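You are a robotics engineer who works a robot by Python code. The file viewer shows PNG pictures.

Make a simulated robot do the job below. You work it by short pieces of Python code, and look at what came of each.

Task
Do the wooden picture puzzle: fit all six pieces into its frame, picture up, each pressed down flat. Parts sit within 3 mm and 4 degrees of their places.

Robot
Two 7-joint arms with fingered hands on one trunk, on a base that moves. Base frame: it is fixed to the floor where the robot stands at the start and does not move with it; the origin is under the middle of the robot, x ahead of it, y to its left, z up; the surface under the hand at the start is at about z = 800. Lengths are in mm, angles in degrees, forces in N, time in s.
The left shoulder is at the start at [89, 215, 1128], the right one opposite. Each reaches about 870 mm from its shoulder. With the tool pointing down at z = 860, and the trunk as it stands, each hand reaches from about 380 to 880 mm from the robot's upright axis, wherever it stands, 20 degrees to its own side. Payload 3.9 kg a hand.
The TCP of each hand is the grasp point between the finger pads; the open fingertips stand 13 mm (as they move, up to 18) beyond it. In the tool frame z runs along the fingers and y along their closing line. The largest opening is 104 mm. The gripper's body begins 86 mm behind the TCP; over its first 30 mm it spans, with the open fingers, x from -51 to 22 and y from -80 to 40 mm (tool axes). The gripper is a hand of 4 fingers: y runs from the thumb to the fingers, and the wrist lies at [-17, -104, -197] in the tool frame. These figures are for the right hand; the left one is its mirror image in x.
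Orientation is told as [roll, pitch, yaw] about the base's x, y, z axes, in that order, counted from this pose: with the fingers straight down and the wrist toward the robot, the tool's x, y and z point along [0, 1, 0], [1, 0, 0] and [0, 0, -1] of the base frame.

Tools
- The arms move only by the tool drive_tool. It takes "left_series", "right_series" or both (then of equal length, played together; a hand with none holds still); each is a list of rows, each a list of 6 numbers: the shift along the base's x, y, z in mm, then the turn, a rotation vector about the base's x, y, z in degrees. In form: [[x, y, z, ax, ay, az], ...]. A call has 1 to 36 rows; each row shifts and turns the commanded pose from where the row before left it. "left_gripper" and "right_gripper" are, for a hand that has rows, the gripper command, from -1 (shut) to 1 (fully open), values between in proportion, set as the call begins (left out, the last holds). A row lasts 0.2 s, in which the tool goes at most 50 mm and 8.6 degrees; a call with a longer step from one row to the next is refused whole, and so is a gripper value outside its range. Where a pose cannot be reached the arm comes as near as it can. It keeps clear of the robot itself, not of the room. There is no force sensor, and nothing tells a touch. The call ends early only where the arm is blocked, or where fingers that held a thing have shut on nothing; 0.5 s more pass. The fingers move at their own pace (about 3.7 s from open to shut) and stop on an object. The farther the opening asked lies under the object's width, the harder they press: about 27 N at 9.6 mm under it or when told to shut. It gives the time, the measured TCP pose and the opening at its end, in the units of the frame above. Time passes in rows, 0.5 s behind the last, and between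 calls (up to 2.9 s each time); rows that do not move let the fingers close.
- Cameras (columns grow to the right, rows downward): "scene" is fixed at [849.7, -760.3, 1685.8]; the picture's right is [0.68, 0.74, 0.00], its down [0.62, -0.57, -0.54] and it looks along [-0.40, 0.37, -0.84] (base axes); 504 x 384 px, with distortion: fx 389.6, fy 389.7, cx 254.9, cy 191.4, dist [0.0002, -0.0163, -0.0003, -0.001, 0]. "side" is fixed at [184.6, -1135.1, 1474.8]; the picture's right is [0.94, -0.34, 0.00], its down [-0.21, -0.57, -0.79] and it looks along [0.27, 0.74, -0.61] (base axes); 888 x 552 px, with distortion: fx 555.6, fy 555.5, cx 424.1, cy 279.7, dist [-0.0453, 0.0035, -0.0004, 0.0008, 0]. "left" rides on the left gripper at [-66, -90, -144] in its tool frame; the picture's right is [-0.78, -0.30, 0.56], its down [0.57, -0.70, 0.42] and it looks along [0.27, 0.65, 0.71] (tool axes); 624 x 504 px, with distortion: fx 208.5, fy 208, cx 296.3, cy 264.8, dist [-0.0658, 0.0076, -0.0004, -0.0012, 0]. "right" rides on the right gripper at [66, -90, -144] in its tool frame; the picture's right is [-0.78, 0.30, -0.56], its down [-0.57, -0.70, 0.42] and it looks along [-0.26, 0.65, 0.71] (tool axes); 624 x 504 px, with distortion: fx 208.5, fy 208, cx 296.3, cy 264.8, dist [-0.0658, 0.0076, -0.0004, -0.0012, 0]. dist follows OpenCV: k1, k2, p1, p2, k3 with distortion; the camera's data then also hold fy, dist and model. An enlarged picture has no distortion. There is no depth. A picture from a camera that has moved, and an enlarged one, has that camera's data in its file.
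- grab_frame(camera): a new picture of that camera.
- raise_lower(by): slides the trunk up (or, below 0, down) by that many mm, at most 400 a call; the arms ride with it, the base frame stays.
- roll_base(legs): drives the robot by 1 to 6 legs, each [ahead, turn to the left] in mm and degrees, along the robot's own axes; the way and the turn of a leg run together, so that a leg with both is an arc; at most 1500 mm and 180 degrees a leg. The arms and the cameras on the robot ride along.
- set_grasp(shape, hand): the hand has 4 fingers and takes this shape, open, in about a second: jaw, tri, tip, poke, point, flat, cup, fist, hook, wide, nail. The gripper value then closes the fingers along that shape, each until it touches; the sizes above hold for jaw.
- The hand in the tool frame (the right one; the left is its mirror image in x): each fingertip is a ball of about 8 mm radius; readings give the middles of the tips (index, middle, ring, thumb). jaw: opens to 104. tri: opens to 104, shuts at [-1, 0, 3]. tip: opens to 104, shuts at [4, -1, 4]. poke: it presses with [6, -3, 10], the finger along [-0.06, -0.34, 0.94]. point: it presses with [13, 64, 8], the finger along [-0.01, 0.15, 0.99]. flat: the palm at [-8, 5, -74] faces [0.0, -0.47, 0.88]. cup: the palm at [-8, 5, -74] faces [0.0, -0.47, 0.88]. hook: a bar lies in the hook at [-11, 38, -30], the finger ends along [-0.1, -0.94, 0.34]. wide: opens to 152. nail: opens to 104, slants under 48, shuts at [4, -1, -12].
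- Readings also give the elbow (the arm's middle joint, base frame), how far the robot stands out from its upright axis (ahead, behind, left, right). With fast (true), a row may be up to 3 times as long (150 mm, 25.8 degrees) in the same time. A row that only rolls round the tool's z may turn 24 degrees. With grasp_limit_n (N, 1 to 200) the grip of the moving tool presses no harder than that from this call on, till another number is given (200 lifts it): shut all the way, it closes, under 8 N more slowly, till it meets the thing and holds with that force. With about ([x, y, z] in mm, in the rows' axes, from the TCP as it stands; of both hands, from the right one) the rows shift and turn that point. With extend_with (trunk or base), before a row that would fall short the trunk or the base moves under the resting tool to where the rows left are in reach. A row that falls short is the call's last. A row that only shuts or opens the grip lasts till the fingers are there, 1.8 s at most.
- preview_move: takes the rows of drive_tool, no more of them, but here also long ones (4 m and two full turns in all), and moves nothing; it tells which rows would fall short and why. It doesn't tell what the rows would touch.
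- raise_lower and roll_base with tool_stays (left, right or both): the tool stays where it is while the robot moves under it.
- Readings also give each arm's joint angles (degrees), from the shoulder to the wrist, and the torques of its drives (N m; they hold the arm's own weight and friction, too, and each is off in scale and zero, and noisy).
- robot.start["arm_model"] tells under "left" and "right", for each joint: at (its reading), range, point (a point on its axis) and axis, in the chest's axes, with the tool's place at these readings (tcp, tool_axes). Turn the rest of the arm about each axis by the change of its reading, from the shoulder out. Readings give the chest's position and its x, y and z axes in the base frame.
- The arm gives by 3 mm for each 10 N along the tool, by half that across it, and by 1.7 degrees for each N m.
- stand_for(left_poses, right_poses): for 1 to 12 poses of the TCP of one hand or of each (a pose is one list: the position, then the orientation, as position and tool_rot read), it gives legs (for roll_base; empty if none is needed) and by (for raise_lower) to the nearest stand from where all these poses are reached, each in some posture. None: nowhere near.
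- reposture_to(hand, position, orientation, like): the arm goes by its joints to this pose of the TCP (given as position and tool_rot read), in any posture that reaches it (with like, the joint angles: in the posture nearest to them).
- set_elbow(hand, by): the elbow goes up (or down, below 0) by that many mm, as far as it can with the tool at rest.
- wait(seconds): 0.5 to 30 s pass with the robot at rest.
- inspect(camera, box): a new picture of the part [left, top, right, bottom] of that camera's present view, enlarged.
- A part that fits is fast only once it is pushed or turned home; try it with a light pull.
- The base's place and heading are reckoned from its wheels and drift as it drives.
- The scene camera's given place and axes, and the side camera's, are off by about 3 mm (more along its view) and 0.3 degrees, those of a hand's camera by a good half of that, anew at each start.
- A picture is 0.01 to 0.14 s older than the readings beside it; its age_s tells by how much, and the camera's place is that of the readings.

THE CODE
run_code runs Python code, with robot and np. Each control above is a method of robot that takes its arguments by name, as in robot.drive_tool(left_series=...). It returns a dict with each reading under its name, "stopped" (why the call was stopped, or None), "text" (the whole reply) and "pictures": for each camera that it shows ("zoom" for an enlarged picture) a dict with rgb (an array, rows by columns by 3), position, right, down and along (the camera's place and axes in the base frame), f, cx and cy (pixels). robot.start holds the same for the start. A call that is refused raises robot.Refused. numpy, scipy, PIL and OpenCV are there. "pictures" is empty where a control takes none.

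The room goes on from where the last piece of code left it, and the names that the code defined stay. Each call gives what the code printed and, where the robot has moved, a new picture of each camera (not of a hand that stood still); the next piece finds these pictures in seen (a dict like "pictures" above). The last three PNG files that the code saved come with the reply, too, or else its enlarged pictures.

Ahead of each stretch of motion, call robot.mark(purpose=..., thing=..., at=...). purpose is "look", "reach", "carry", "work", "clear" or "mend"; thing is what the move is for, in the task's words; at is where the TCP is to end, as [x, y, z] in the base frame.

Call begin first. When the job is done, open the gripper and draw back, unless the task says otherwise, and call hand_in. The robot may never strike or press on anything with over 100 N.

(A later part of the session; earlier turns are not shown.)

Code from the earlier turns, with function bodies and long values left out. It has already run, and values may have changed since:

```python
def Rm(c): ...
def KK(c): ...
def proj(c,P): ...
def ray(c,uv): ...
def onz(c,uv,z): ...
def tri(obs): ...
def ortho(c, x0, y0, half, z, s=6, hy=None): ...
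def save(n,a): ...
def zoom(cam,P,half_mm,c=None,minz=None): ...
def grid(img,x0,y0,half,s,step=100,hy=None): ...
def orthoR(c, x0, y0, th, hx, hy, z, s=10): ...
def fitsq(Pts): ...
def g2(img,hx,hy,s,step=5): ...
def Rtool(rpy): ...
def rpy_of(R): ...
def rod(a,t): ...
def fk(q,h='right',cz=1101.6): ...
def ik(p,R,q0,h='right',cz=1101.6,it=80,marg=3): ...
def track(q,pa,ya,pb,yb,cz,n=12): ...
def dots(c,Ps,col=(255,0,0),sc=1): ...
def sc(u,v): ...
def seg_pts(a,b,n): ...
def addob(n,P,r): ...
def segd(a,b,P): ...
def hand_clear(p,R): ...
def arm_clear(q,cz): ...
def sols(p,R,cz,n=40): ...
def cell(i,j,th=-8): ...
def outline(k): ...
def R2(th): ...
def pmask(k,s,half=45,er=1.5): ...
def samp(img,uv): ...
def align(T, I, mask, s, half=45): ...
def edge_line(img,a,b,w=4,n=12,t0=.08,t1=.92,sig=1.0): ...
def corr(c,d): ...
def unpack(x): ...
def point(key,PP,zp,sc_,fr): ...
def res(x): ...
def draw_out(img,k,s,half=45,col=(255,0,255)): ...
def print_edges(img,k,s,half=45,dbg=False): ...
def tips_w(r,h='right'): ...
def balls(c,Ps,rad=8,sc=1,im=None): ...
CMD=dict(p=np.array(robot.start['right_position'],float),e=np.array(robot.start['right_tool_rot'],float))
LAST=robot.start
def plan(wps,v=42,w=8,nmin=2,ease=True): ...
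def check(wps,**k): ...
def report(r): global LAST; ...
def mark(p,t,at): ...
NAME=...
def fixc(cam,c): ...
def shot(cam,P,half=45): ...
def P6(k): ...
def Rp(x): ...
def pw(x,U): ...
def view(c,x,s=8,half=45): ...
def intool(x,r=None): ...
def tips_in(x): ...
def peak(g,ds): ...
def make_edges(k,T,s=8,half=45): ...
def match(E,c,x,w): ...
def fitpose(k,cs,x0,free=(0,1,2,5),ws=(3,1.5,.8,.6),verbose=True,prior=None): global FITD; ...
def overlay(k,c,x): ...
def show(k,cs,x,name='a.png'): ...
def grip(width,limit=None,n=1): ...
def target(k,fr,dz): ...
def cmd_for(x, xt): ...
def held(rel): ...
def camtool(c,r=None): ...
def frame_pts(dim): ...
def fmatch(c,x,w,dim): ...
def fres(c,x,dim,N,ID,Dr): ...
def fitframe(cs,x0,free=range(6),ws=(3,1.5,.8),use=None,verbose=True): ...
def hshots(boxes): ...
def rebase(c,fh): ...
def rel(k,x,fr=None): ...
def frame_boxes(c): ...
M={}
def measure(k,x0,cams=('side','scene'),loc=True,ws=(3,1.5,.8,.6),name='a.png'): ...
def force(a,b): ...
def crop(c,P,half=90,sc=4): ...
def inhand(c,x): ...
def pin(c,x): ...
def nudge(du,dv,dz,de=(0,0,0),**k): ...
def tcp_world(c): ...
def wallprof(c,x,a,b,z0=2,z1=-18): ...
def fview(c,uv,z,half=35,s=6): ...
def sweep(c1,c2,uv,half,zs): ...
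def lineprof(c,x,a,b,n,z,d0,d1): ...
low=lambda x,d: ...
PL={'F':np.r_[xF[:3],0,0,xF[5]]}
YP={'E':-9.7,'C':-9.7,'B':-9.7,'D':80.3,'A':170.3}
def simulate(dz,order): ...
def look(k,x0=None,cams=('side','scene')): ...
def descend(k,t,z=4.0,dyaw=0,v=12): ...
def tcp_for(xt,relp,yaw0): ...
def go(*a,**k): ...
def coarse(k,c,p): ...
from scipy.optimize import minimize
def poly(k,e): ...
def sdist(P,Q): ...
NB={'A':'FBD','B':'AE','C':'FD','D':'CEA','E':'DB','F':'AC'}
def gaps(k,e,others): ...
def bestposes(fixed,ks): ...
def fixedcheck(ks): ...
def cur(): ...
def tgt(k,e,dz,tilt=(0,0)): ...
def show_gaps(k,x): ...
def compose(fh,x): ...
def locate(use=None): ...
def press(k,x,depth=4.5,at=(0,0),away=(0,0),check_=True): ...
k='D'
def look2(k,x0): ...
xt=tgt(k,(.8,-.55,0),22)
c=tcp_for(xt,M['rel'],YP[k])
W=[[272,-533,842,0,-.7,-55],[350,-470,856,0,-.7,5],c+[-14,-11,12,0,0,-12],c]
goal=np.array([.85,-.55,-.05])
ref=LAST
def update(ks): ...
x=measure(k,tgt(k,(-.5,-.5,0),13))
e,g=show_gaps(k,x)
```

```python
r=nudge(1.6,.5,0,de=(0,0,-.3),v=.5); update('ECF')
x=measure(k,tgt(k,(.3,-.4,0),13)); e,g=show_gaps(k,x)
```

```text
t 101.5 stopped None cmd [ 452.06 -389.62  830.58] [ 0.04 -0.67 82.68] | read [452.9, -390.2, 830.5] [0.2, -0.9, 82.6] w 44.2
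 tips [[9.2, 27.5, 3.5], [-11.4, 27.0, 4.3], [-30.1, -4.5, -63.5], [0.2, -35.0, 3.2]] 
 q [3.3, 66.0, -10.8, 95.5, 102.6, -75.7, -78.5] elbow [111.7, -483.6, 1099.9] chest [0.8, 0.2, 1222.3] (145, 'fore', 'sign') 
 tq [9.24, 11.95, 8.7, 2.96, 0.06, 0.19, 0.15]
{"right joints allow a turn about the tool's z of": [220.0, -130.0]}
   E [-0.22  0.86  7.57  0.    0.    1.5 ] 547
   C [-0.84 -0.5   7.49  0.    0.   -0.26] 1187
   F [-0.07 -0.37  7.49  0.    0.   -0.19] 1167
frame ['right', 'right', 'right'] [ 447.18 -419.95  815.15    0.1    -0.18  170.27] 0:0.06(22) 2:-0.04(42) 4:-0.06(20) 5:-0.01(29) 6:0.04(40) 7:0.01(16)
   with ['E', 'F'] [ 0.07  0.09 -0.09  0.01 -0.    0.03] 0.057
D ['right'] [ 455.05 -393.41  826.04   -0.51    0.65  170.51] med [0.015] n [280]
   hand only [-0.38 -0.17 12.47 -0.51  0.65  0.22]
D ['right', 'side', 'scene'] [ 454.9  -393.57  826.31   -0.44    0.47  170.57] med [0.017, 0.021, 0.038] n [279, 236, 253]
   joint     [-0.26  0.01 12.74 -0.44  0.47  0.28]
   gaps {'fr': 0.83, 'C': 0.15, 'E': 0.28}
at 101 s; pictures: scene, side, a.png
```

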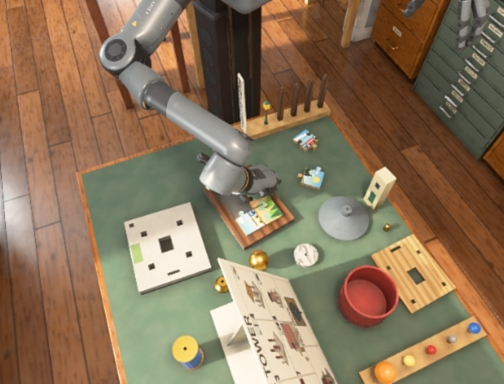

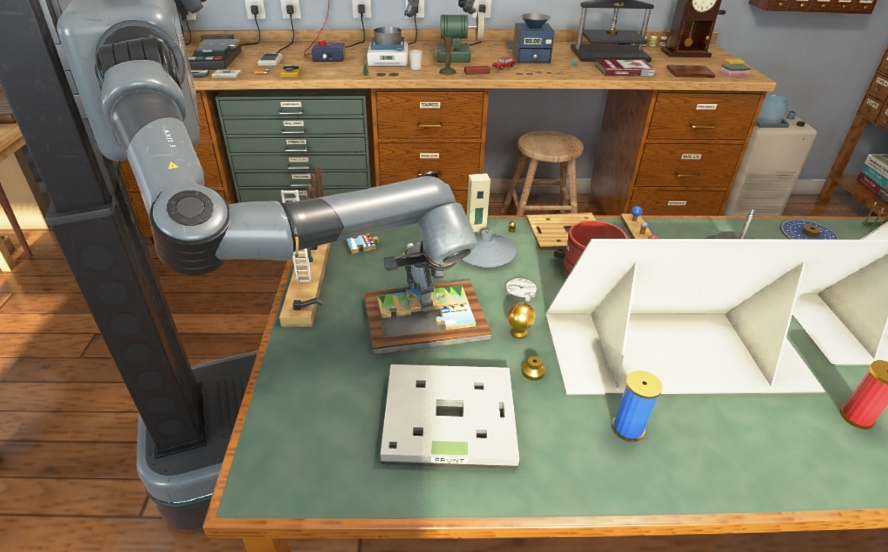

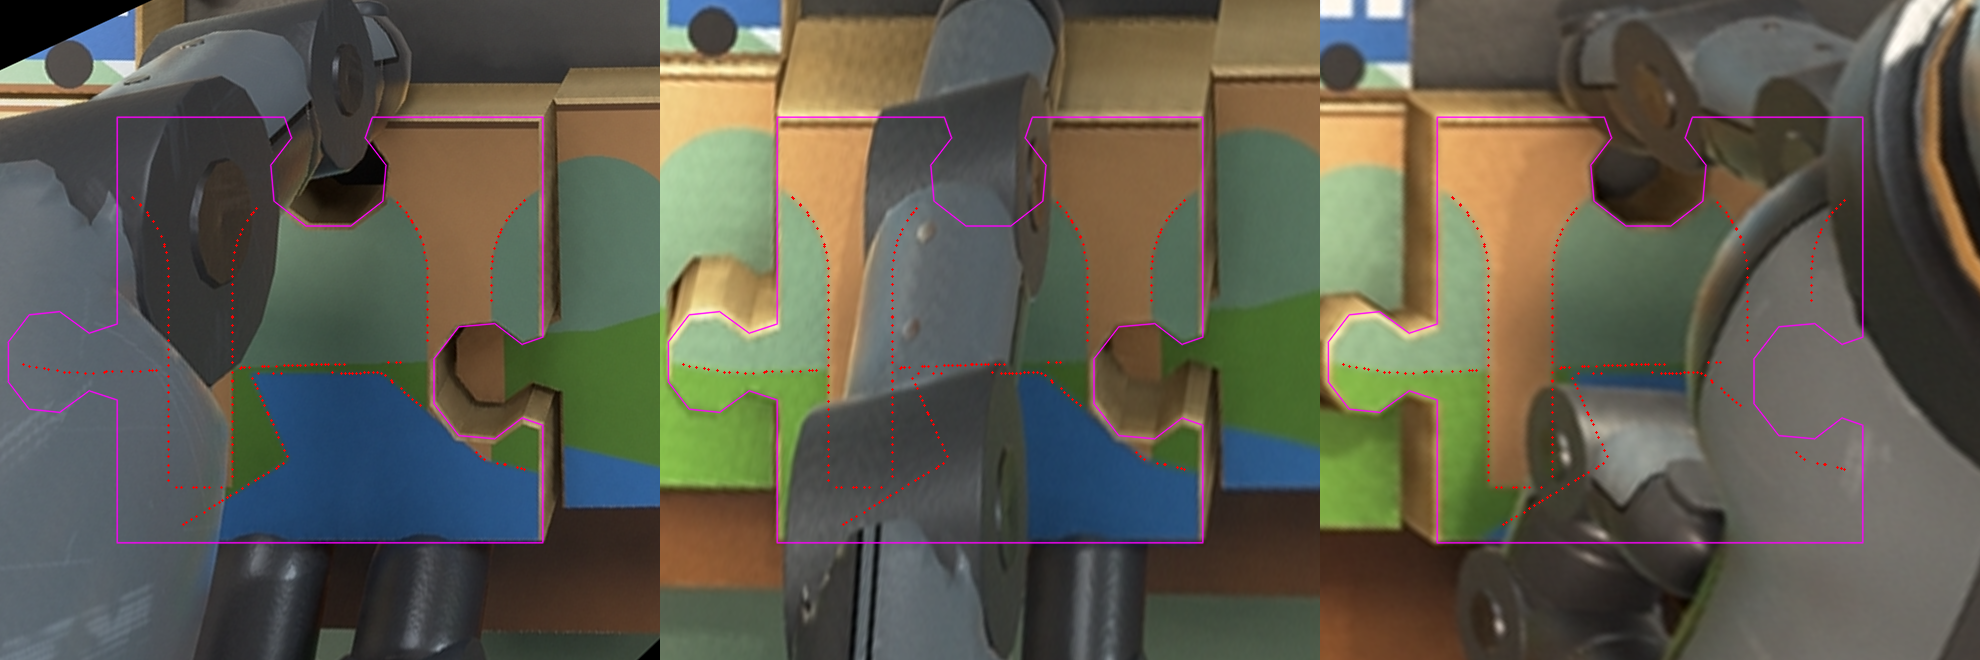

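```python
r=nudge(.8,-.7,0,de=(0,0,-.4),v=.4); update('ECF')
x=measure(k,tgt(k,(.4,-.5,0),13)); e,g=show_gaps(k,x); bp=bestposes(cur(),'DAB')
```

```text
t 102.6 stopped None cmd [ 451.39 -388.8   830.58] [ 0.04 -0.67 82.28] | read [451.9, -390.1, 829.5] [0.2, -0.9, 82.6] w 44.2
 tips [[9.2, 27.5, 3.5], [-11.4, 27.0, 4.3], [-30.1, -4.5, -63.5], [0.2, -35.0, 3.2]] 
 q [3.1, 66.1, -10.8, 95.6, 102.6, -75.6, -78.5] elbow [112.0, -482.7, 1100.1] chest [0.7, 0.2, 1222.3] (145, 'fore', 'sign') 
 tq [9.66, 12.08, 8.69, 2.84, 0.14, 0.1, 0.03]
{"right joints allow a turn about the tool's z of": [220.0, -130.0]}
   E [0.17 0.79 7.57 0.   0.   0.99] 546
   C [-0.83 -0.51  7.49  0.    0.   -0.28] 1188
   F [-0.07 -0.37  7.49  0.    0.   -0.18] 1167
frame ['right', 'right', 'right'] [ 446.55 -420.6   816.91    0.01   -0.18  170.27] 0:0.05(19) 2:-0.02(42) 4:-0.05(19) 5:-0.01(29) 6:0.04(40) 7:-0.00(15)
   with ['E', 'F'] [ 0.04  0.11 -0.09 -0.    0.02  0.04] 0.056
D ['right'] [ 454.41 -392.97  825.78   -0.52    0.68  170.52] med [0.015] n [280]
   hand only [ 0.33 -0.5  12.21 -0.52  0.68  0.24]
D ['right', 'side', 'scene'] [ 454.21 -393.21  826.12   -0.4     0.51  170.55] med [0.021, 0.029, 0.036] n [279, 235, 251]
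   joint     [ 0.48 -0.23 12.55 -0.4   0.51  0.27]
   gaps {'fr': 0.59, 'C': -0.11, 'E': 0.16}
{'D': ([-0.16, -0.22, 0.11], 0.19), 'A': ([-0.0, -0.0, -0.0], 0.4), 'B': ([-0.35, 0.13, 0.12], -0.0)}
at 103 s; pictures: scene, side, a.png
```

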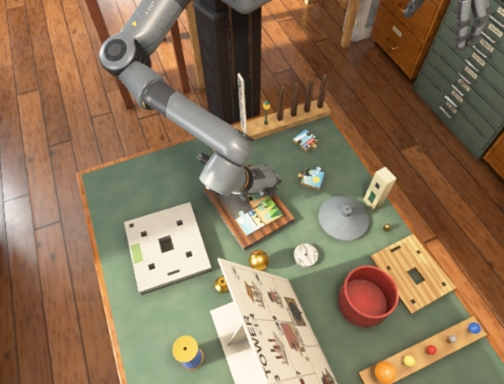

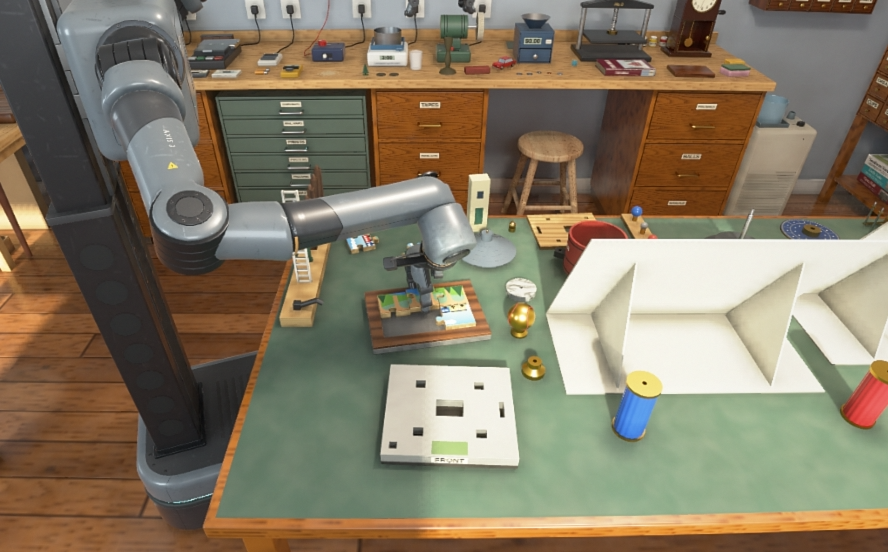

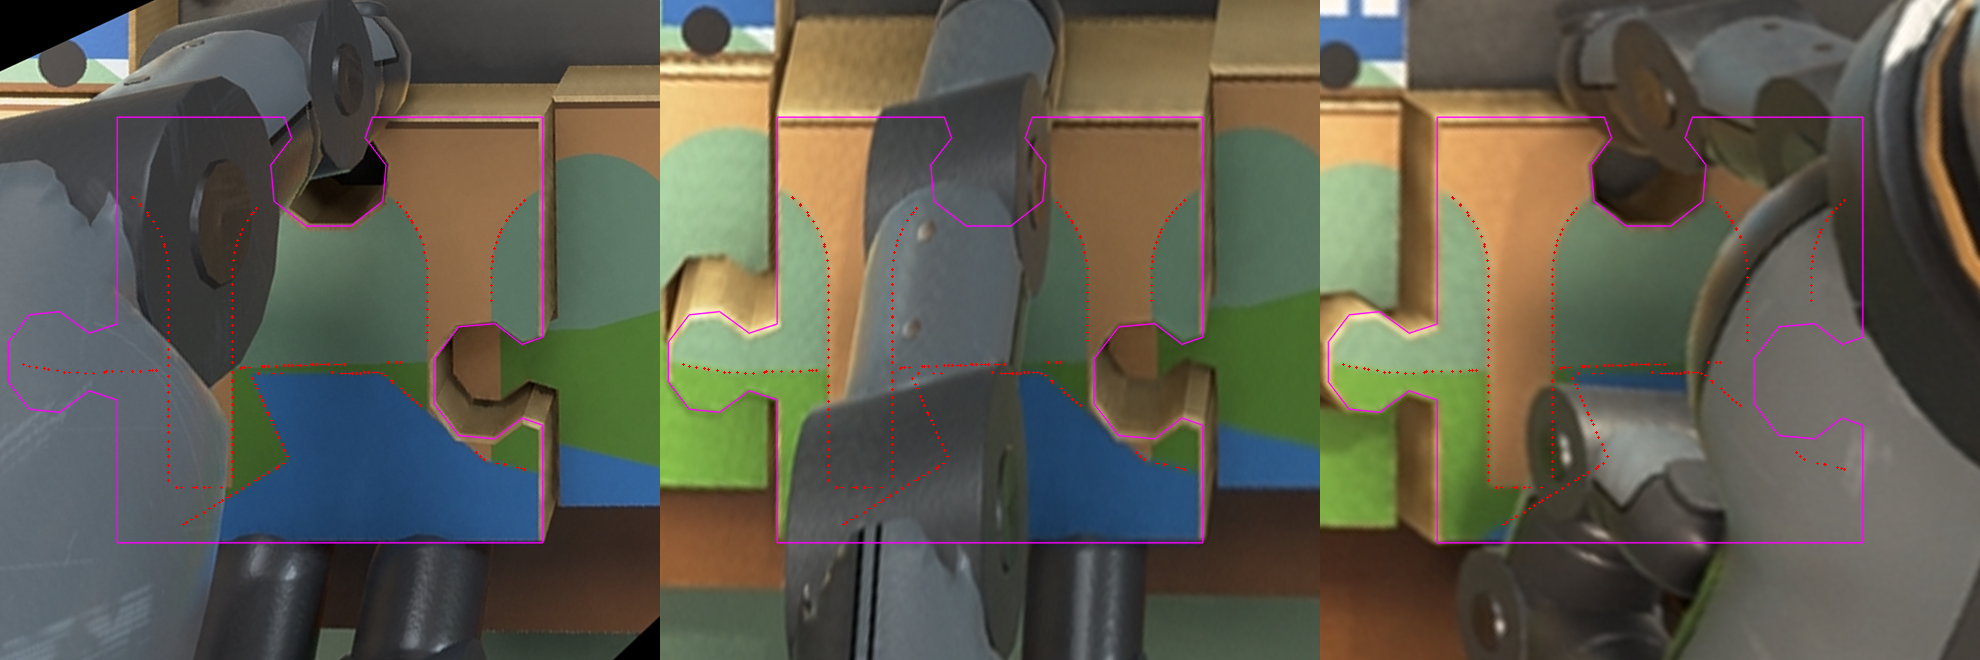

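```python
def bestposes(fixed,ks):
    def ev(y):
        al=dict(fixed); al.update({k:y[3*i:3*i+3] for i,k in enumerate(ks)}); return al,np.array([v for k in ks for v in gaps(k,al[k],al).values()])
    y=np.concatenate([np.mean([fixed[n] for n in NB[k] if n in fixed] or [np.zeros(3)],axis=0)*.7 for k in ks])
    for b in (6,20): y=minimize(lambda y:np.log(np.exp(-b*ev(y)[1]).sum())/b+.01*(y[2::3]**2).sum(),y,method='Nelder-Mead',options=dict(maxfev=900,initial_simplex=np.vstack([y,y+.25*np.eye(len(y))]),adaptive=True)).x
    al,g=ev(y); print({k:(al[k].round(2).tolist(),round(float(min(gaps(k,al[k],al).values())),2)) for k in ks}); return al
r=nudge(.3,-.4,0,de=(0,0,-.9),v=.3,w=.4); update('ECF')
x=measure(k,tgt(k,(.6,-.6,-.5),12.6)); e,g=show_gaps(k,x); bp=bestposes(cur(),'DAB')
```

```text
t 103.7 stopped None cmd [ 451.16 -388.36  830.58] [ 0.04 -0.67 81.38] | read [451.6, -389.9, 829.9] [0.1, -0.9, 81.6] w 44.2
 tips [[9.2, 27.5, 3.5], [-11.4, 27.0, 4.3], [-30.1, -4.5, -63.5], [0.2, -35.0, 3.2]] 
 q [2.6, 66.2, -10.4, 96.1, 102.5, -74.9, -77.6] elbow [108.9, -486.5, 1101.3] chest [0.7, 0.2, 1222.3] (147, 'fore', 'sign') 
 tq [9.49, 11.72, 8.86, 2.76, 0.15, 0.09, 0.15]
{"right joints allow a turn about the tool's z of": [220.0, -130.0]}
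   E [0.74 0.27 7.57 0.   0.   0.77] 545
   C [-0.38 -0.47  7.49  0.    0.    0.02] 1190
   F [-0.07 -0.37  7.49  0.    0.   -0.18] 1167
frame ['right', 'right', 'right'] [ 446.37 -420.99  815.04    0.1    -0.21  170.26] 0:0.04(13) 2:-0.03(42) 4:-0.02(20) 5:-0.00(28) 6:0.04(41) 7:-0.01(15)
   with ['E', 'F'] [ 0.05  0.1  -0.1  -0.    0.02  0.04] 0.058
D ['right'] [ 454.13 -392.73  826.23   -0.53    0.85  169.65] med [0.014] n [281]
   hand only [ 0.64 -0.68 12.66 -0.53  0.85 -0.64]
D ['right', 'side', 'scene'] [ 453.95 -392.97  826.55   -0.41    0.63  169.67] med [0.026, 0.032, 0.039] n [279, 231, 255]
   joint     [ 0.78 -0.42 12.97 -0.41  0.63 -0.62]
   gaps {'fr': 0.25, 'C': -0.12, 'E': 0.13}
{'D': ([0.2, -0.29, 0.3], 0.51), 'A': ([0.02, -0.26, 0.19], 0.72), 'B': ([0.18, 0.15, 0.53], 0.56)}
at 104 s; pictures: scene, side, a.png
```

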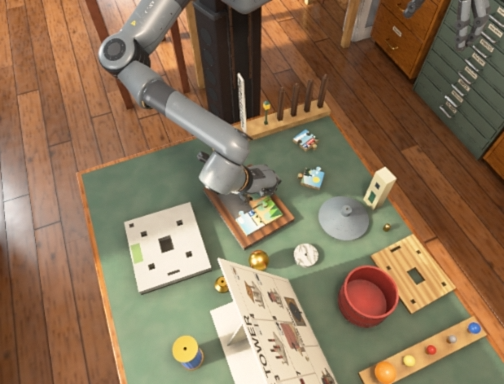

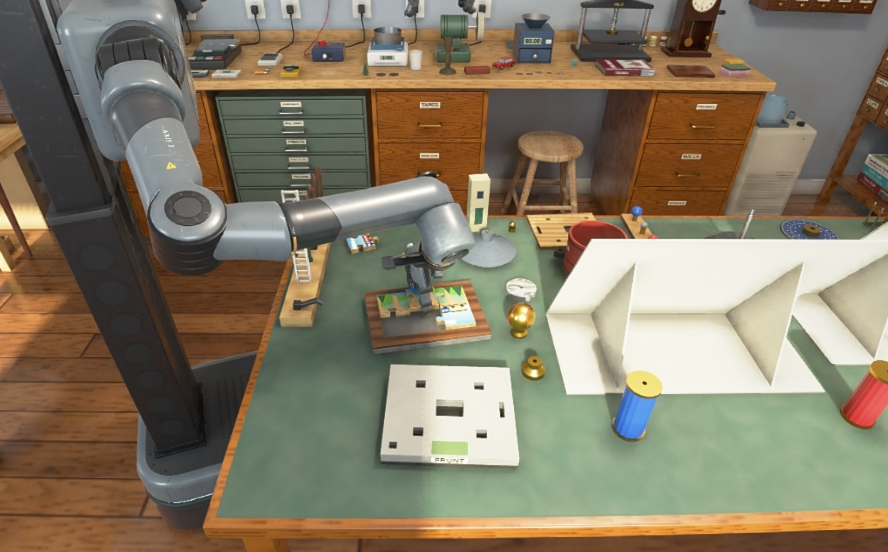

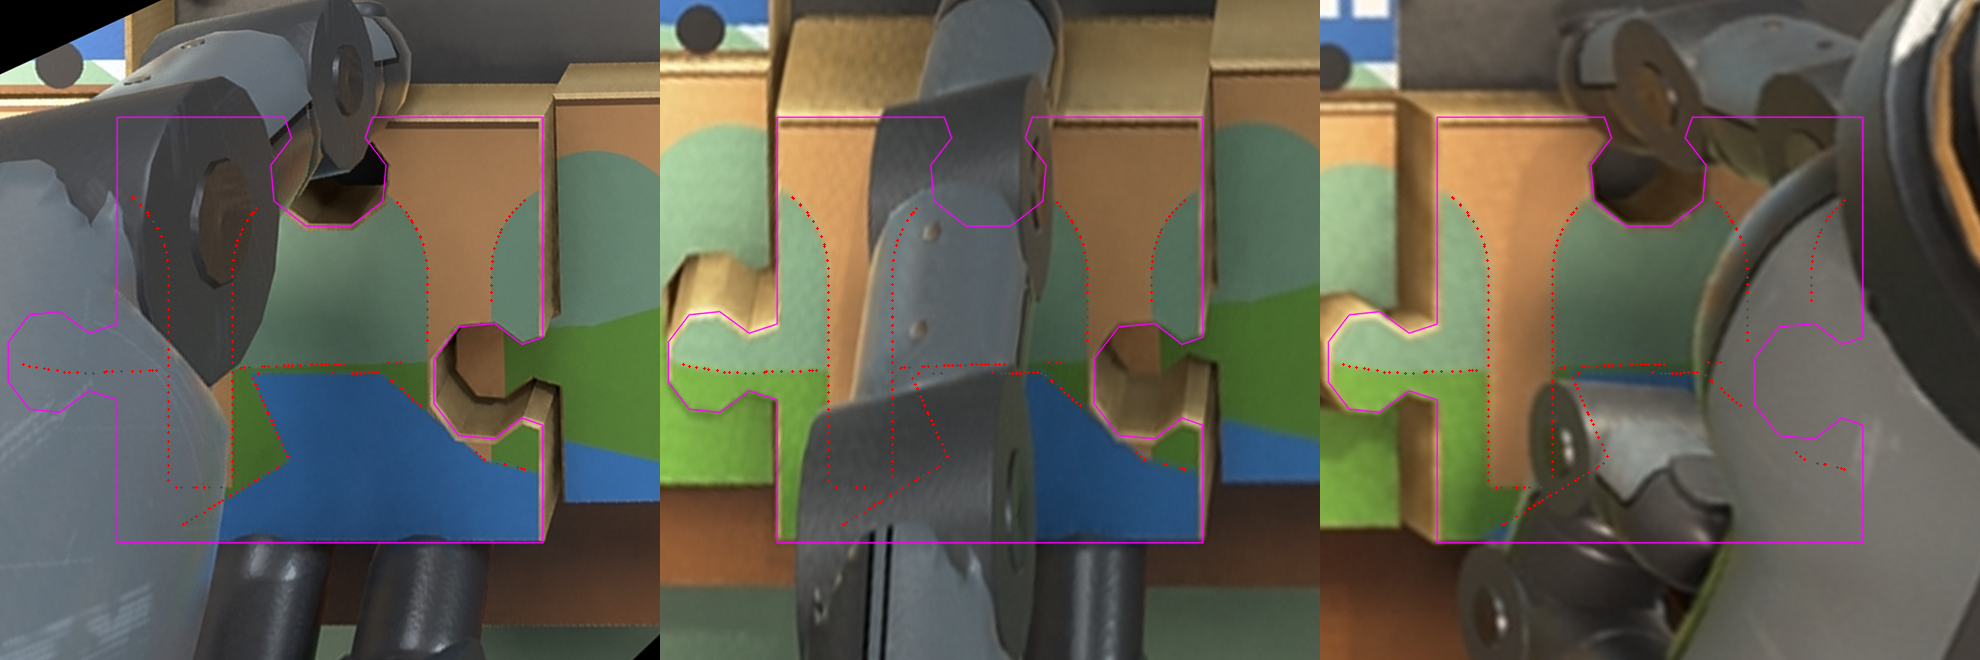

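```python
r=nudge(-.4,.1,-2.0,de=(0,0,.7),v=1)
x=measure(k,tgt(k,(.3,-.4,0),12)); e,g=show_gaps(k,x)
if g['fr']>.15:
    r=grip(0,2); x=measure(k,x,ws=(4,2,1,.6)); print(pin(M['cs'][0],M['xa']))
    r=grip(60); update('ECF'); x=measure(k,tgt(k,(.3,0,0),7.5),ws=(4,2,1,.6)); print(pin(M['cs'][0],M['xa'])); save('b.png',M['cs'][1]['rgb'])
```

```text
t 104.8 stopped None cmd [ 451.54 -388.52  828.58] [ 0.04 -0.67 82.08] | read [453.1, -388.5, 829.8] [-0.3, -0.6, 82.3] w 44.2
 tips [[9.0, 27.1, 3.4], [-11.4, 27.0, 4.3], [-30.1, -4.5, -63.5], [0.2, -35.0, 3.2]] 
 q [2.7, 66.1, -10.6, 96.1, 102.1, -74.9, -78.1] elbow [106.4, -482.8, 1100.4] chest [-0.0, -0.1, 1222.1] (147, 'fore', 'sign') 
 tq [9.22, 11.01, 7.69, 2.23, 0.06, 0.34, 0.08]
{"right joints allow a turn about the tool's z of": [220.0, -130.0]}
frame ['right', 'right', 'right'] [ 447.15 -421.1   815.84    0.04   -0.12  170.26] 0:0.03(13) 2:-0.05(42) 4:-0.02(19) 5:-0.00(29) 6:0.04(40) 7:-0.00(15)
   with ['E', 'F'] [ 0.01  0.16  0.08  0.09 -0.07 -0.05] 0.094
D ['right'] [ 454.07 -392.24  825.14   -0.48    0.86  170.02] med [0.015] n [279]
   hand only [ 0.78 -1.16 11.57 -0.48  0.86 -0.26]
D ['right', 'side', 'scene'] [ 453.91 -392.41  825.54   -0.11    0.55  170.11] med [0.041, 0.035, 0.045] n [279, 222, 269]
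   joint     [ 0.91 -0.97 11.97 -0.11  0.55 -0.17]
   gaps {'fr': -0.1, 'C': -0.21, 'E': 0.0}
at 105 s; pictures: scene, side, a.png
```

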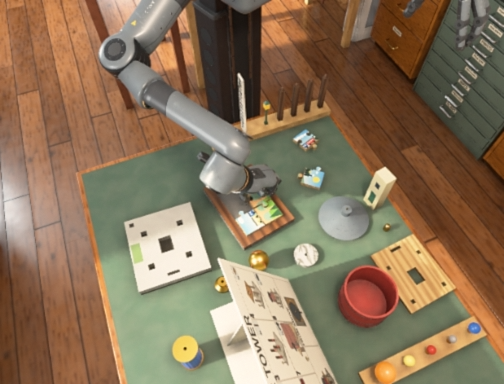

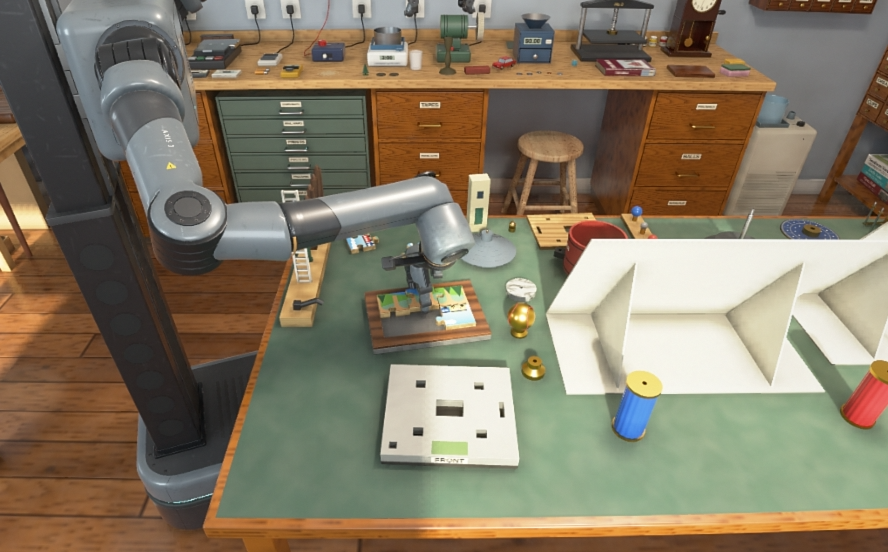

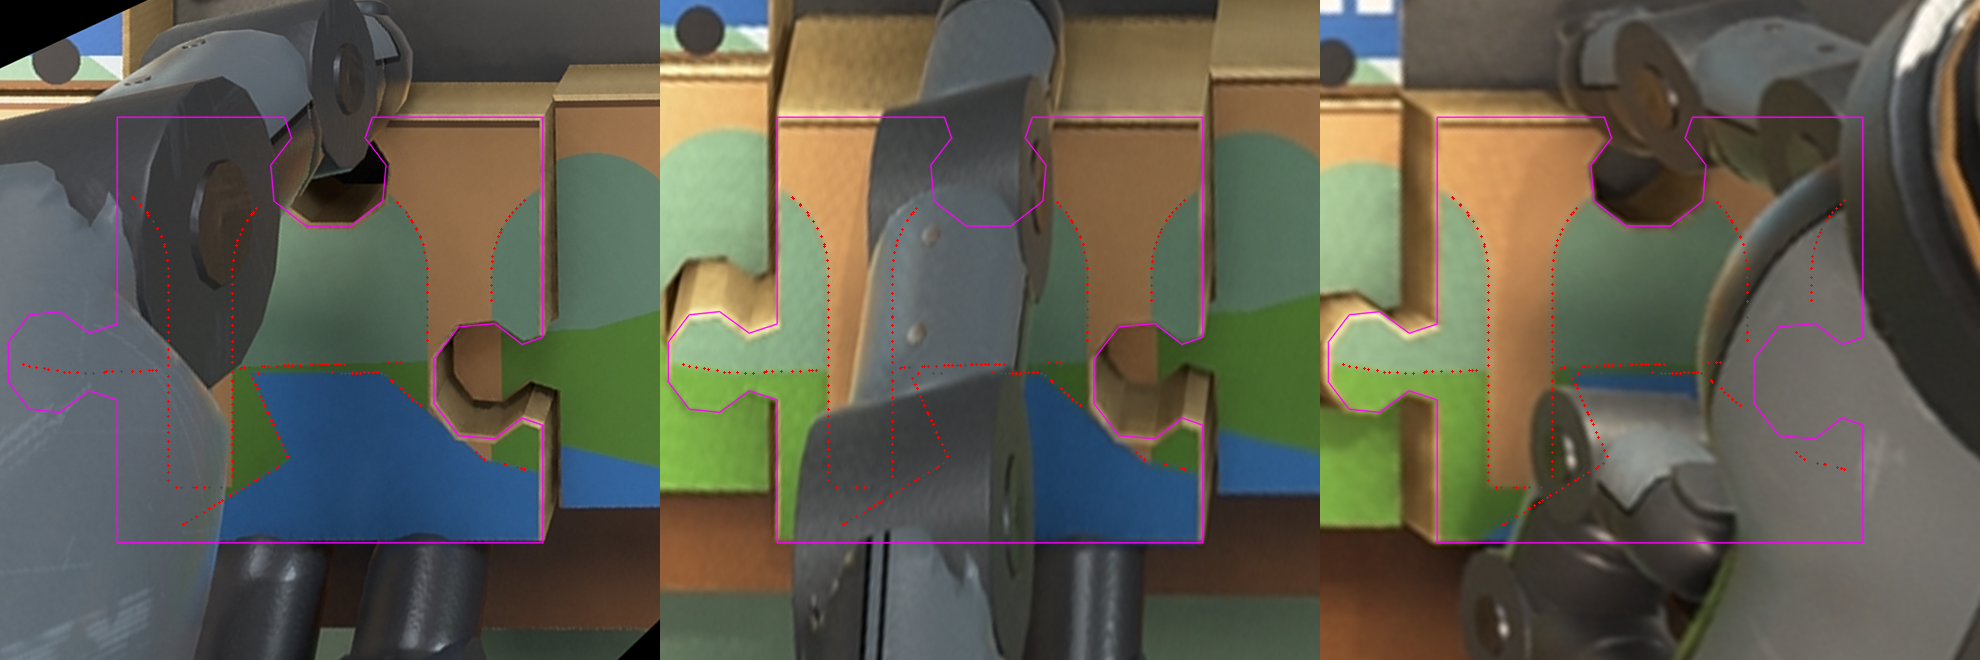

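```python
r=grip(0,2); update('EC'); x=measure(k,x,ws=(4,2,1,.6)); print(pin(M['cs'][0],M['xa']))
r=grip(60); update('ECF'); x=measure(k,tgt(k,(.5,0,0),7.5),ws=(4,2,1,.6)); print(pin(M['cs'][0],M['xa'])); save('b.png',M['cs'][1]['rgb'])
```

```text
t 105.4 stopped None cmd [ 451.54 -388.52  828.58] [ 0.04 -0.67 82.08] | read [453.1, -388.6, 829.9] [-0.3, -0.6, 82.3] w 44.8
 tips [[9.0, 27.1, 3.4], [-11.4, 27.0, 4.3], [-29.4, -4.6, -63.1], [0.1, -36.4, 2.7]] 
 q [2.6, 66.1, -10.6, 96.2, 102.2, -74.9, -78.1] elbow [106.4, -482.8, 1100.4] chest [0.1, -0.2, 1222.0] (147, 'fore', 'sign') 
 tq [8.46, 11.38, 7.36, 2.66, 0.04, 0.29, 0.0]
{"right joints allow a turn about the tool's z of": [220.0, -130.0]}
   E [ 0.92 -0.32  7.57  0.    0.    0.36] 546
   C [-0.01 -0.41  7.49  0.    0.    0.16] 1180
frame ['right', 'right', 'right'] [ 447.05 -421.16  815.92    0.03   -0.09  170.24] 0:0.04(13) 2:-0.03(42) 4:-0.04(19) 5:-0.01(29) 6:0.04(40) 7:0.00(15)
   with ['E', 'F'] [ 0.05  0.1  -0.1  -0.01  0.03  0.04] 0.056
D ['right'] [ 453.89 -392.64  825.1    -0.31    0.3   169.61] med [0.014] n [274]
   hand only [ 0.9  -0.74 11.53 -0.31  0.3  -0.67]
D ['right', 'side', 'scene'] [ 453.66 -392.92  825.53   -0.17    0.11  169.67] med [0.016, 0.031, 0.031] n [275, 230, 270]
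   joint     [ 1.07 -0.42 11.96 -0.17  0.11 -0.62]
[ 0.2  -3.15  3.02  0.48 -0.09 87.4 ]
t 106.9 stopped None cmd [ 451.54 -388.52  828.58] [ 0.04 -0.67 82.08] | read [453.2, -388.6, 829.3] [-0.3, -0.6, 82.3] w 63.4
 tips [[10.2, 39.4, 3.9], [-11.0, 40.1, 2.4], [-31.0, -7.3, -55.7], [0.1, -38.0, 3.1]] 
 q [2.6, 66.1, -10.6, 96.2, 102.1, -74.8, -78.1] elbow [106.4, -482.8, 1100.4] chest [0.4, -0.3, 1222.0] (147, 'fore', 'sign') 
 tq [8.14, 11.01, 7.72, 2.44, 0.07, 0.1, -0.02]
{"right joints allow a turn about the tool's z of": [220.0, -130.0]}
   E [ 0.95 -0.26  7.57  0.    0.    0.22] 556
   C [ 0.07 -0.33  7.49  0.    0.    0.35] 1181
   F [-0.07 -0.37  7.49  0.    0.   -0.18] 1167
frame ['right', 'right', 'right'] [ 446.73 -420.42  814.87    0.08   -0.05  170.32] 0:0.03(14) 2:-0.03(42) 4:-0.02(19) 5:-0.01(29) 6:0.04(40) 7:-0.01(17)
   with ['E', 'F'] [ 0.03  0.1  -0.1  -0.01  0.03  0.05] 0.052
D ['right'] [ 453.68 -393.12  820.72   -0.11    0.21  170.38] med [0.014] n [291]
   hand only [ 1.02 -0.23  7.14 -0.11  0.21  0.1 ]
D ['right', 'side', 'scene'] [ 453.46 -393.36  821.11    0.03    0.06  170.43] med [0.02, 0.035, 0.038] n [291, 228, 300]
   joint     [1.2  0.05 7.54 0.03 0.06 0.15]
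[ 0.53 -3.7   6.79  0.66 -0.22 88.22]
at 107 s; pictures: scene, right, side, a.png, b.png
```

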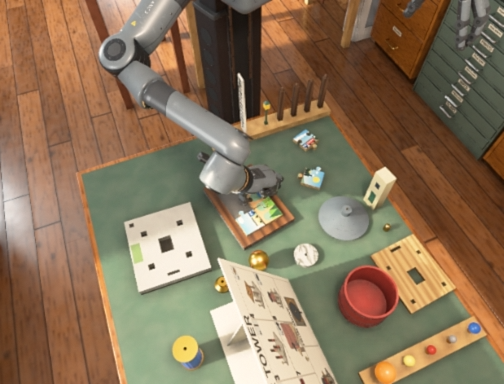

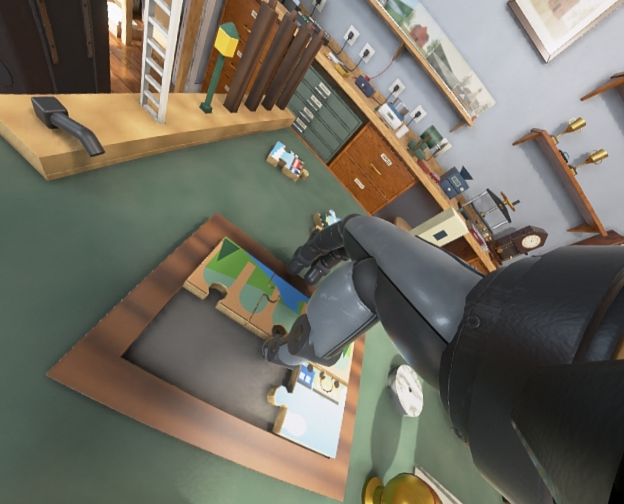

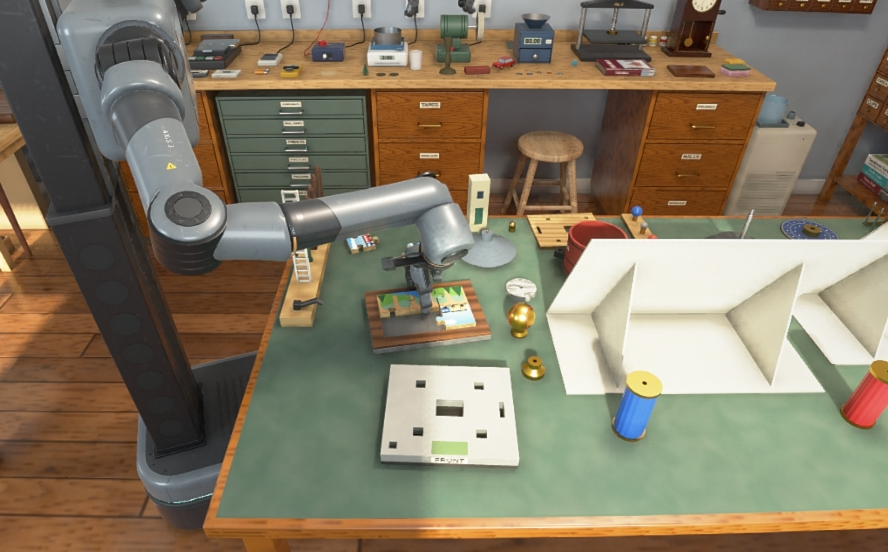

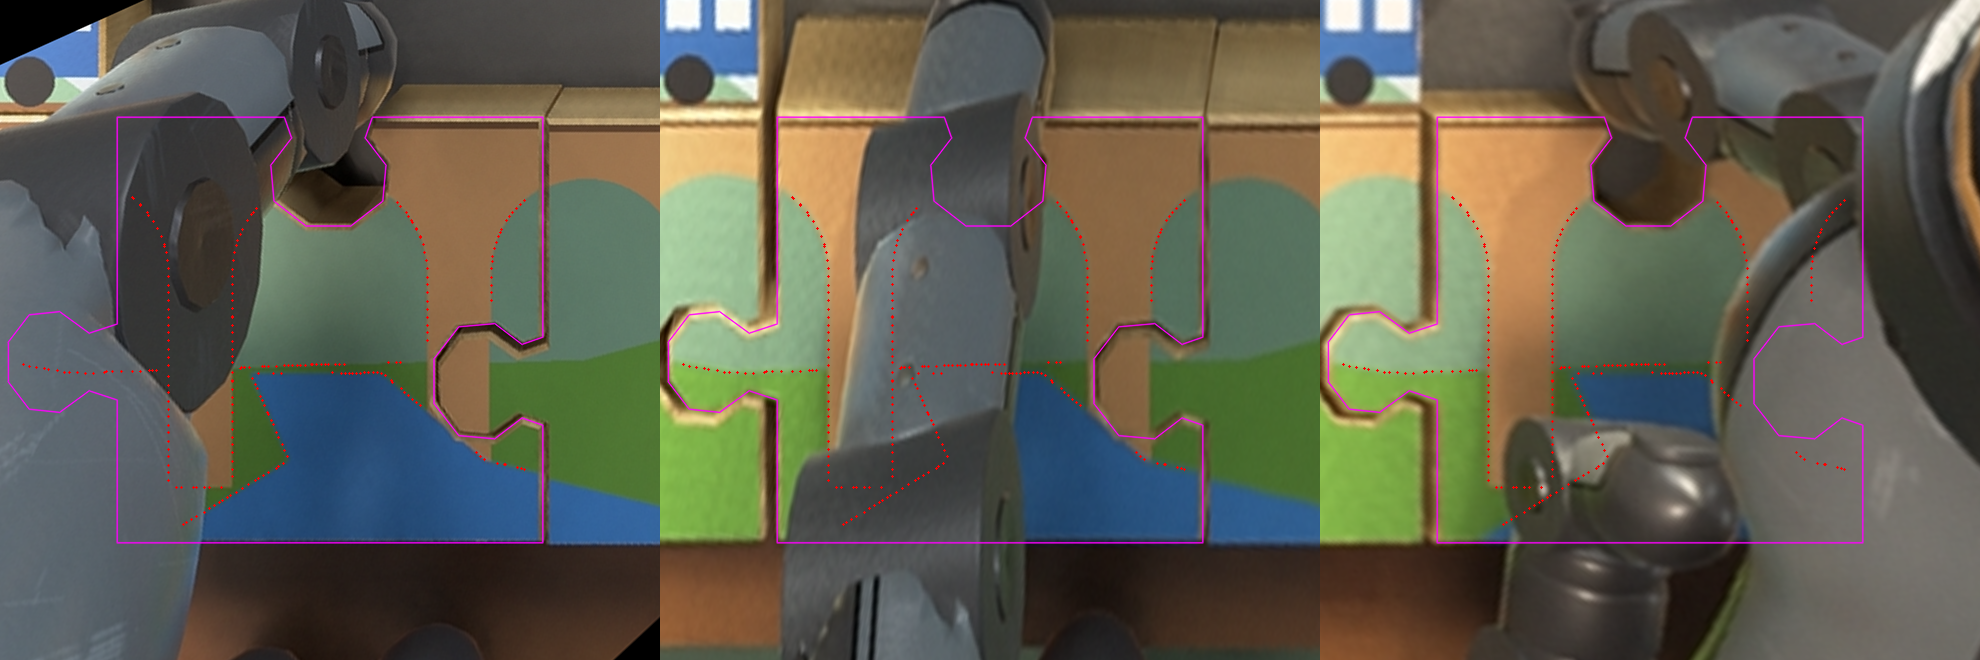

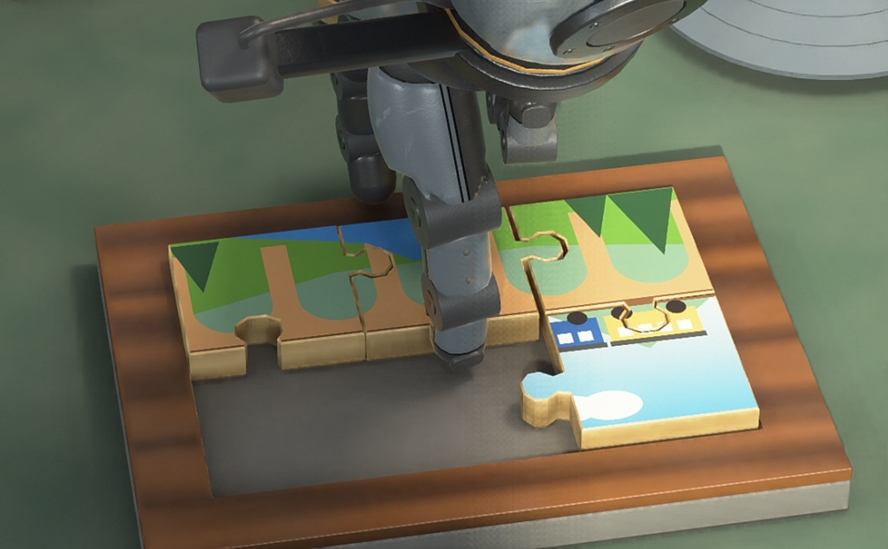

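```python
PL['D']=np.r_[x[:3],0,0,x[5]]
ref=press(k,x,at=(13.5,0),away=(0,1))
update('D'); e=rel('D',PL['D'])
if e[0]>.7: r=nudge(-1.8,0,.5,v=1); update('D')
mark('clear',NAME[k],CMD['p']+[0,0,16]); r=nudge(0,0,16,v=14)
update('DCEF'); bp=bestposes(cur(),'AB')
```

```text
t 108.3 stopped None cmd [ 437.04 -390.02  841.61] [-0.   -0.   82.08] | read [437.5, -390.5, 841.6] [0.0, -0.2, 82.2] w 60.4
 tips [[9.4, 38.2, 3.7], [-11.3, 37.3, 4.6], [-30.2, -6.7, -53.5], [0.1, -38.0, 3.1]] 
 q [-1.2, 68.5, -7.7, 100.3, 103.3, -74.5, -76.6] elbow [92.3, -491.6, 1112.2] chest [0.5, -0.3, 1222.0] (160, 'fore', 'sign') 
 tq [8.79, 11.79, 8.94, 2.37, 0.03, 0.16, 0.01]
{"right joints allow a turn about the tool's z of": [210.0, -130.0]}
t 111.0 stopped None cmd [ 437.04 -390.02  832.61] [ 0.    0.   82.08] | read [438.8, -390.1, 836.4] [-0.1, 0.2, 82.0] w 21.8
 tips [[7.8, 18.9, 4.6], [-11.4, 19.1, 4.0], [-30.2, -6.7, -53.5], [0.9, -18.8, 2.7]] 
 q [-0.9, 68.0, -8.4, 99.9, 102.4, -74.2, -76.7] elbow [94.8, -489.4, 1107.6] chest [-0.8, 0.6, 1222.3] (160, 'fore', 'sign') 
 tq [4.77, 9.72, 4.48, 1.69, -0.26, 0.4, -0.12]
{"right joints allow a turn about the tool's z of": [210.0, -130.0]}
force [-0.95 -2.65 12.51  0.18  0.09  0.05]
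   D [ 0.97 -0.21  7.54  0.    0.    0.4 ] 737
t 112.2 stopped None cmd [ 438.81 -390.32  833.11] [ 0.    0.   82.08] | read [438.8, -390.5, 836.7] [-0.1, 0.1, 81.9] w 20.0
 tips [[7.8, 18.9, 4.6], [-11.4, 19.1, 4.0], [-30.2, -6.7, -53.5], [-0.2, -19.0, 3.0]] 
 q [-0.9, 68.0, -8.3, 99.6, 102.7, -74.4, -76.8] elbow [94.8, -489.4, 1107.6] chest [-0.7, 0.6, 1222.2] (159, 'fore', 'sign') 
 tq [6.85, 9.99, 5.37, 0.56, -0.91, 0.55, -0.17]
{"right joints allow a turn about the tool's z of": [210.0, -130.0]}
   D [ 0.92 -0.19  7.54  0.    0.    0.55] 739
t 113.3 stopped None cmd [ 438.81 -390.32  849.11] [ 0.    0.   82.08] | read [439.5, -391.3, 848.3] [-0.1, 0.0, 82.0] w 21.5
 tips [[7.8, 18.9, 4.6], [-11.4, 19.1, 4.0], [-30.2, -6.7, -53.5], [-0.3, -19.8, 3.4]] 
 q [-1.2, 69.7, -7.7, 100.8, 104.2, -74.2, -76.2] elbow [93.8, -491.9, 1119.1] chest [1.2, -0.7, 1222.6] (161, 'fore', 'sign') 
 tq [8.58, 12.07, 8.87, 2.32, 0.08, 0.12, 0.08]
{"right joints allow a turn about the tool's z of": [210.0, -130.0]}
   D [ 0.94 -0.17  7.54  0.    0.    0.44] 814
   C [ 0.08 -0.38  7.49  0.    0.    0.29] 1182
   E [ 0.9  -0.26  7.57  0.    0.    0.16] 593
   F [-0.08 -0.37  7.49  0.    0.   -0.18] 1167
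{'A': ([0.38, -0.29, 0.52], 0.63), 'B': ([0.39, -0.17, 0.22], 0.55)}
at 113 s; pictures: scene, right, side, 751_zoom.png, 752_zoom.png, 753_zoom.png
```

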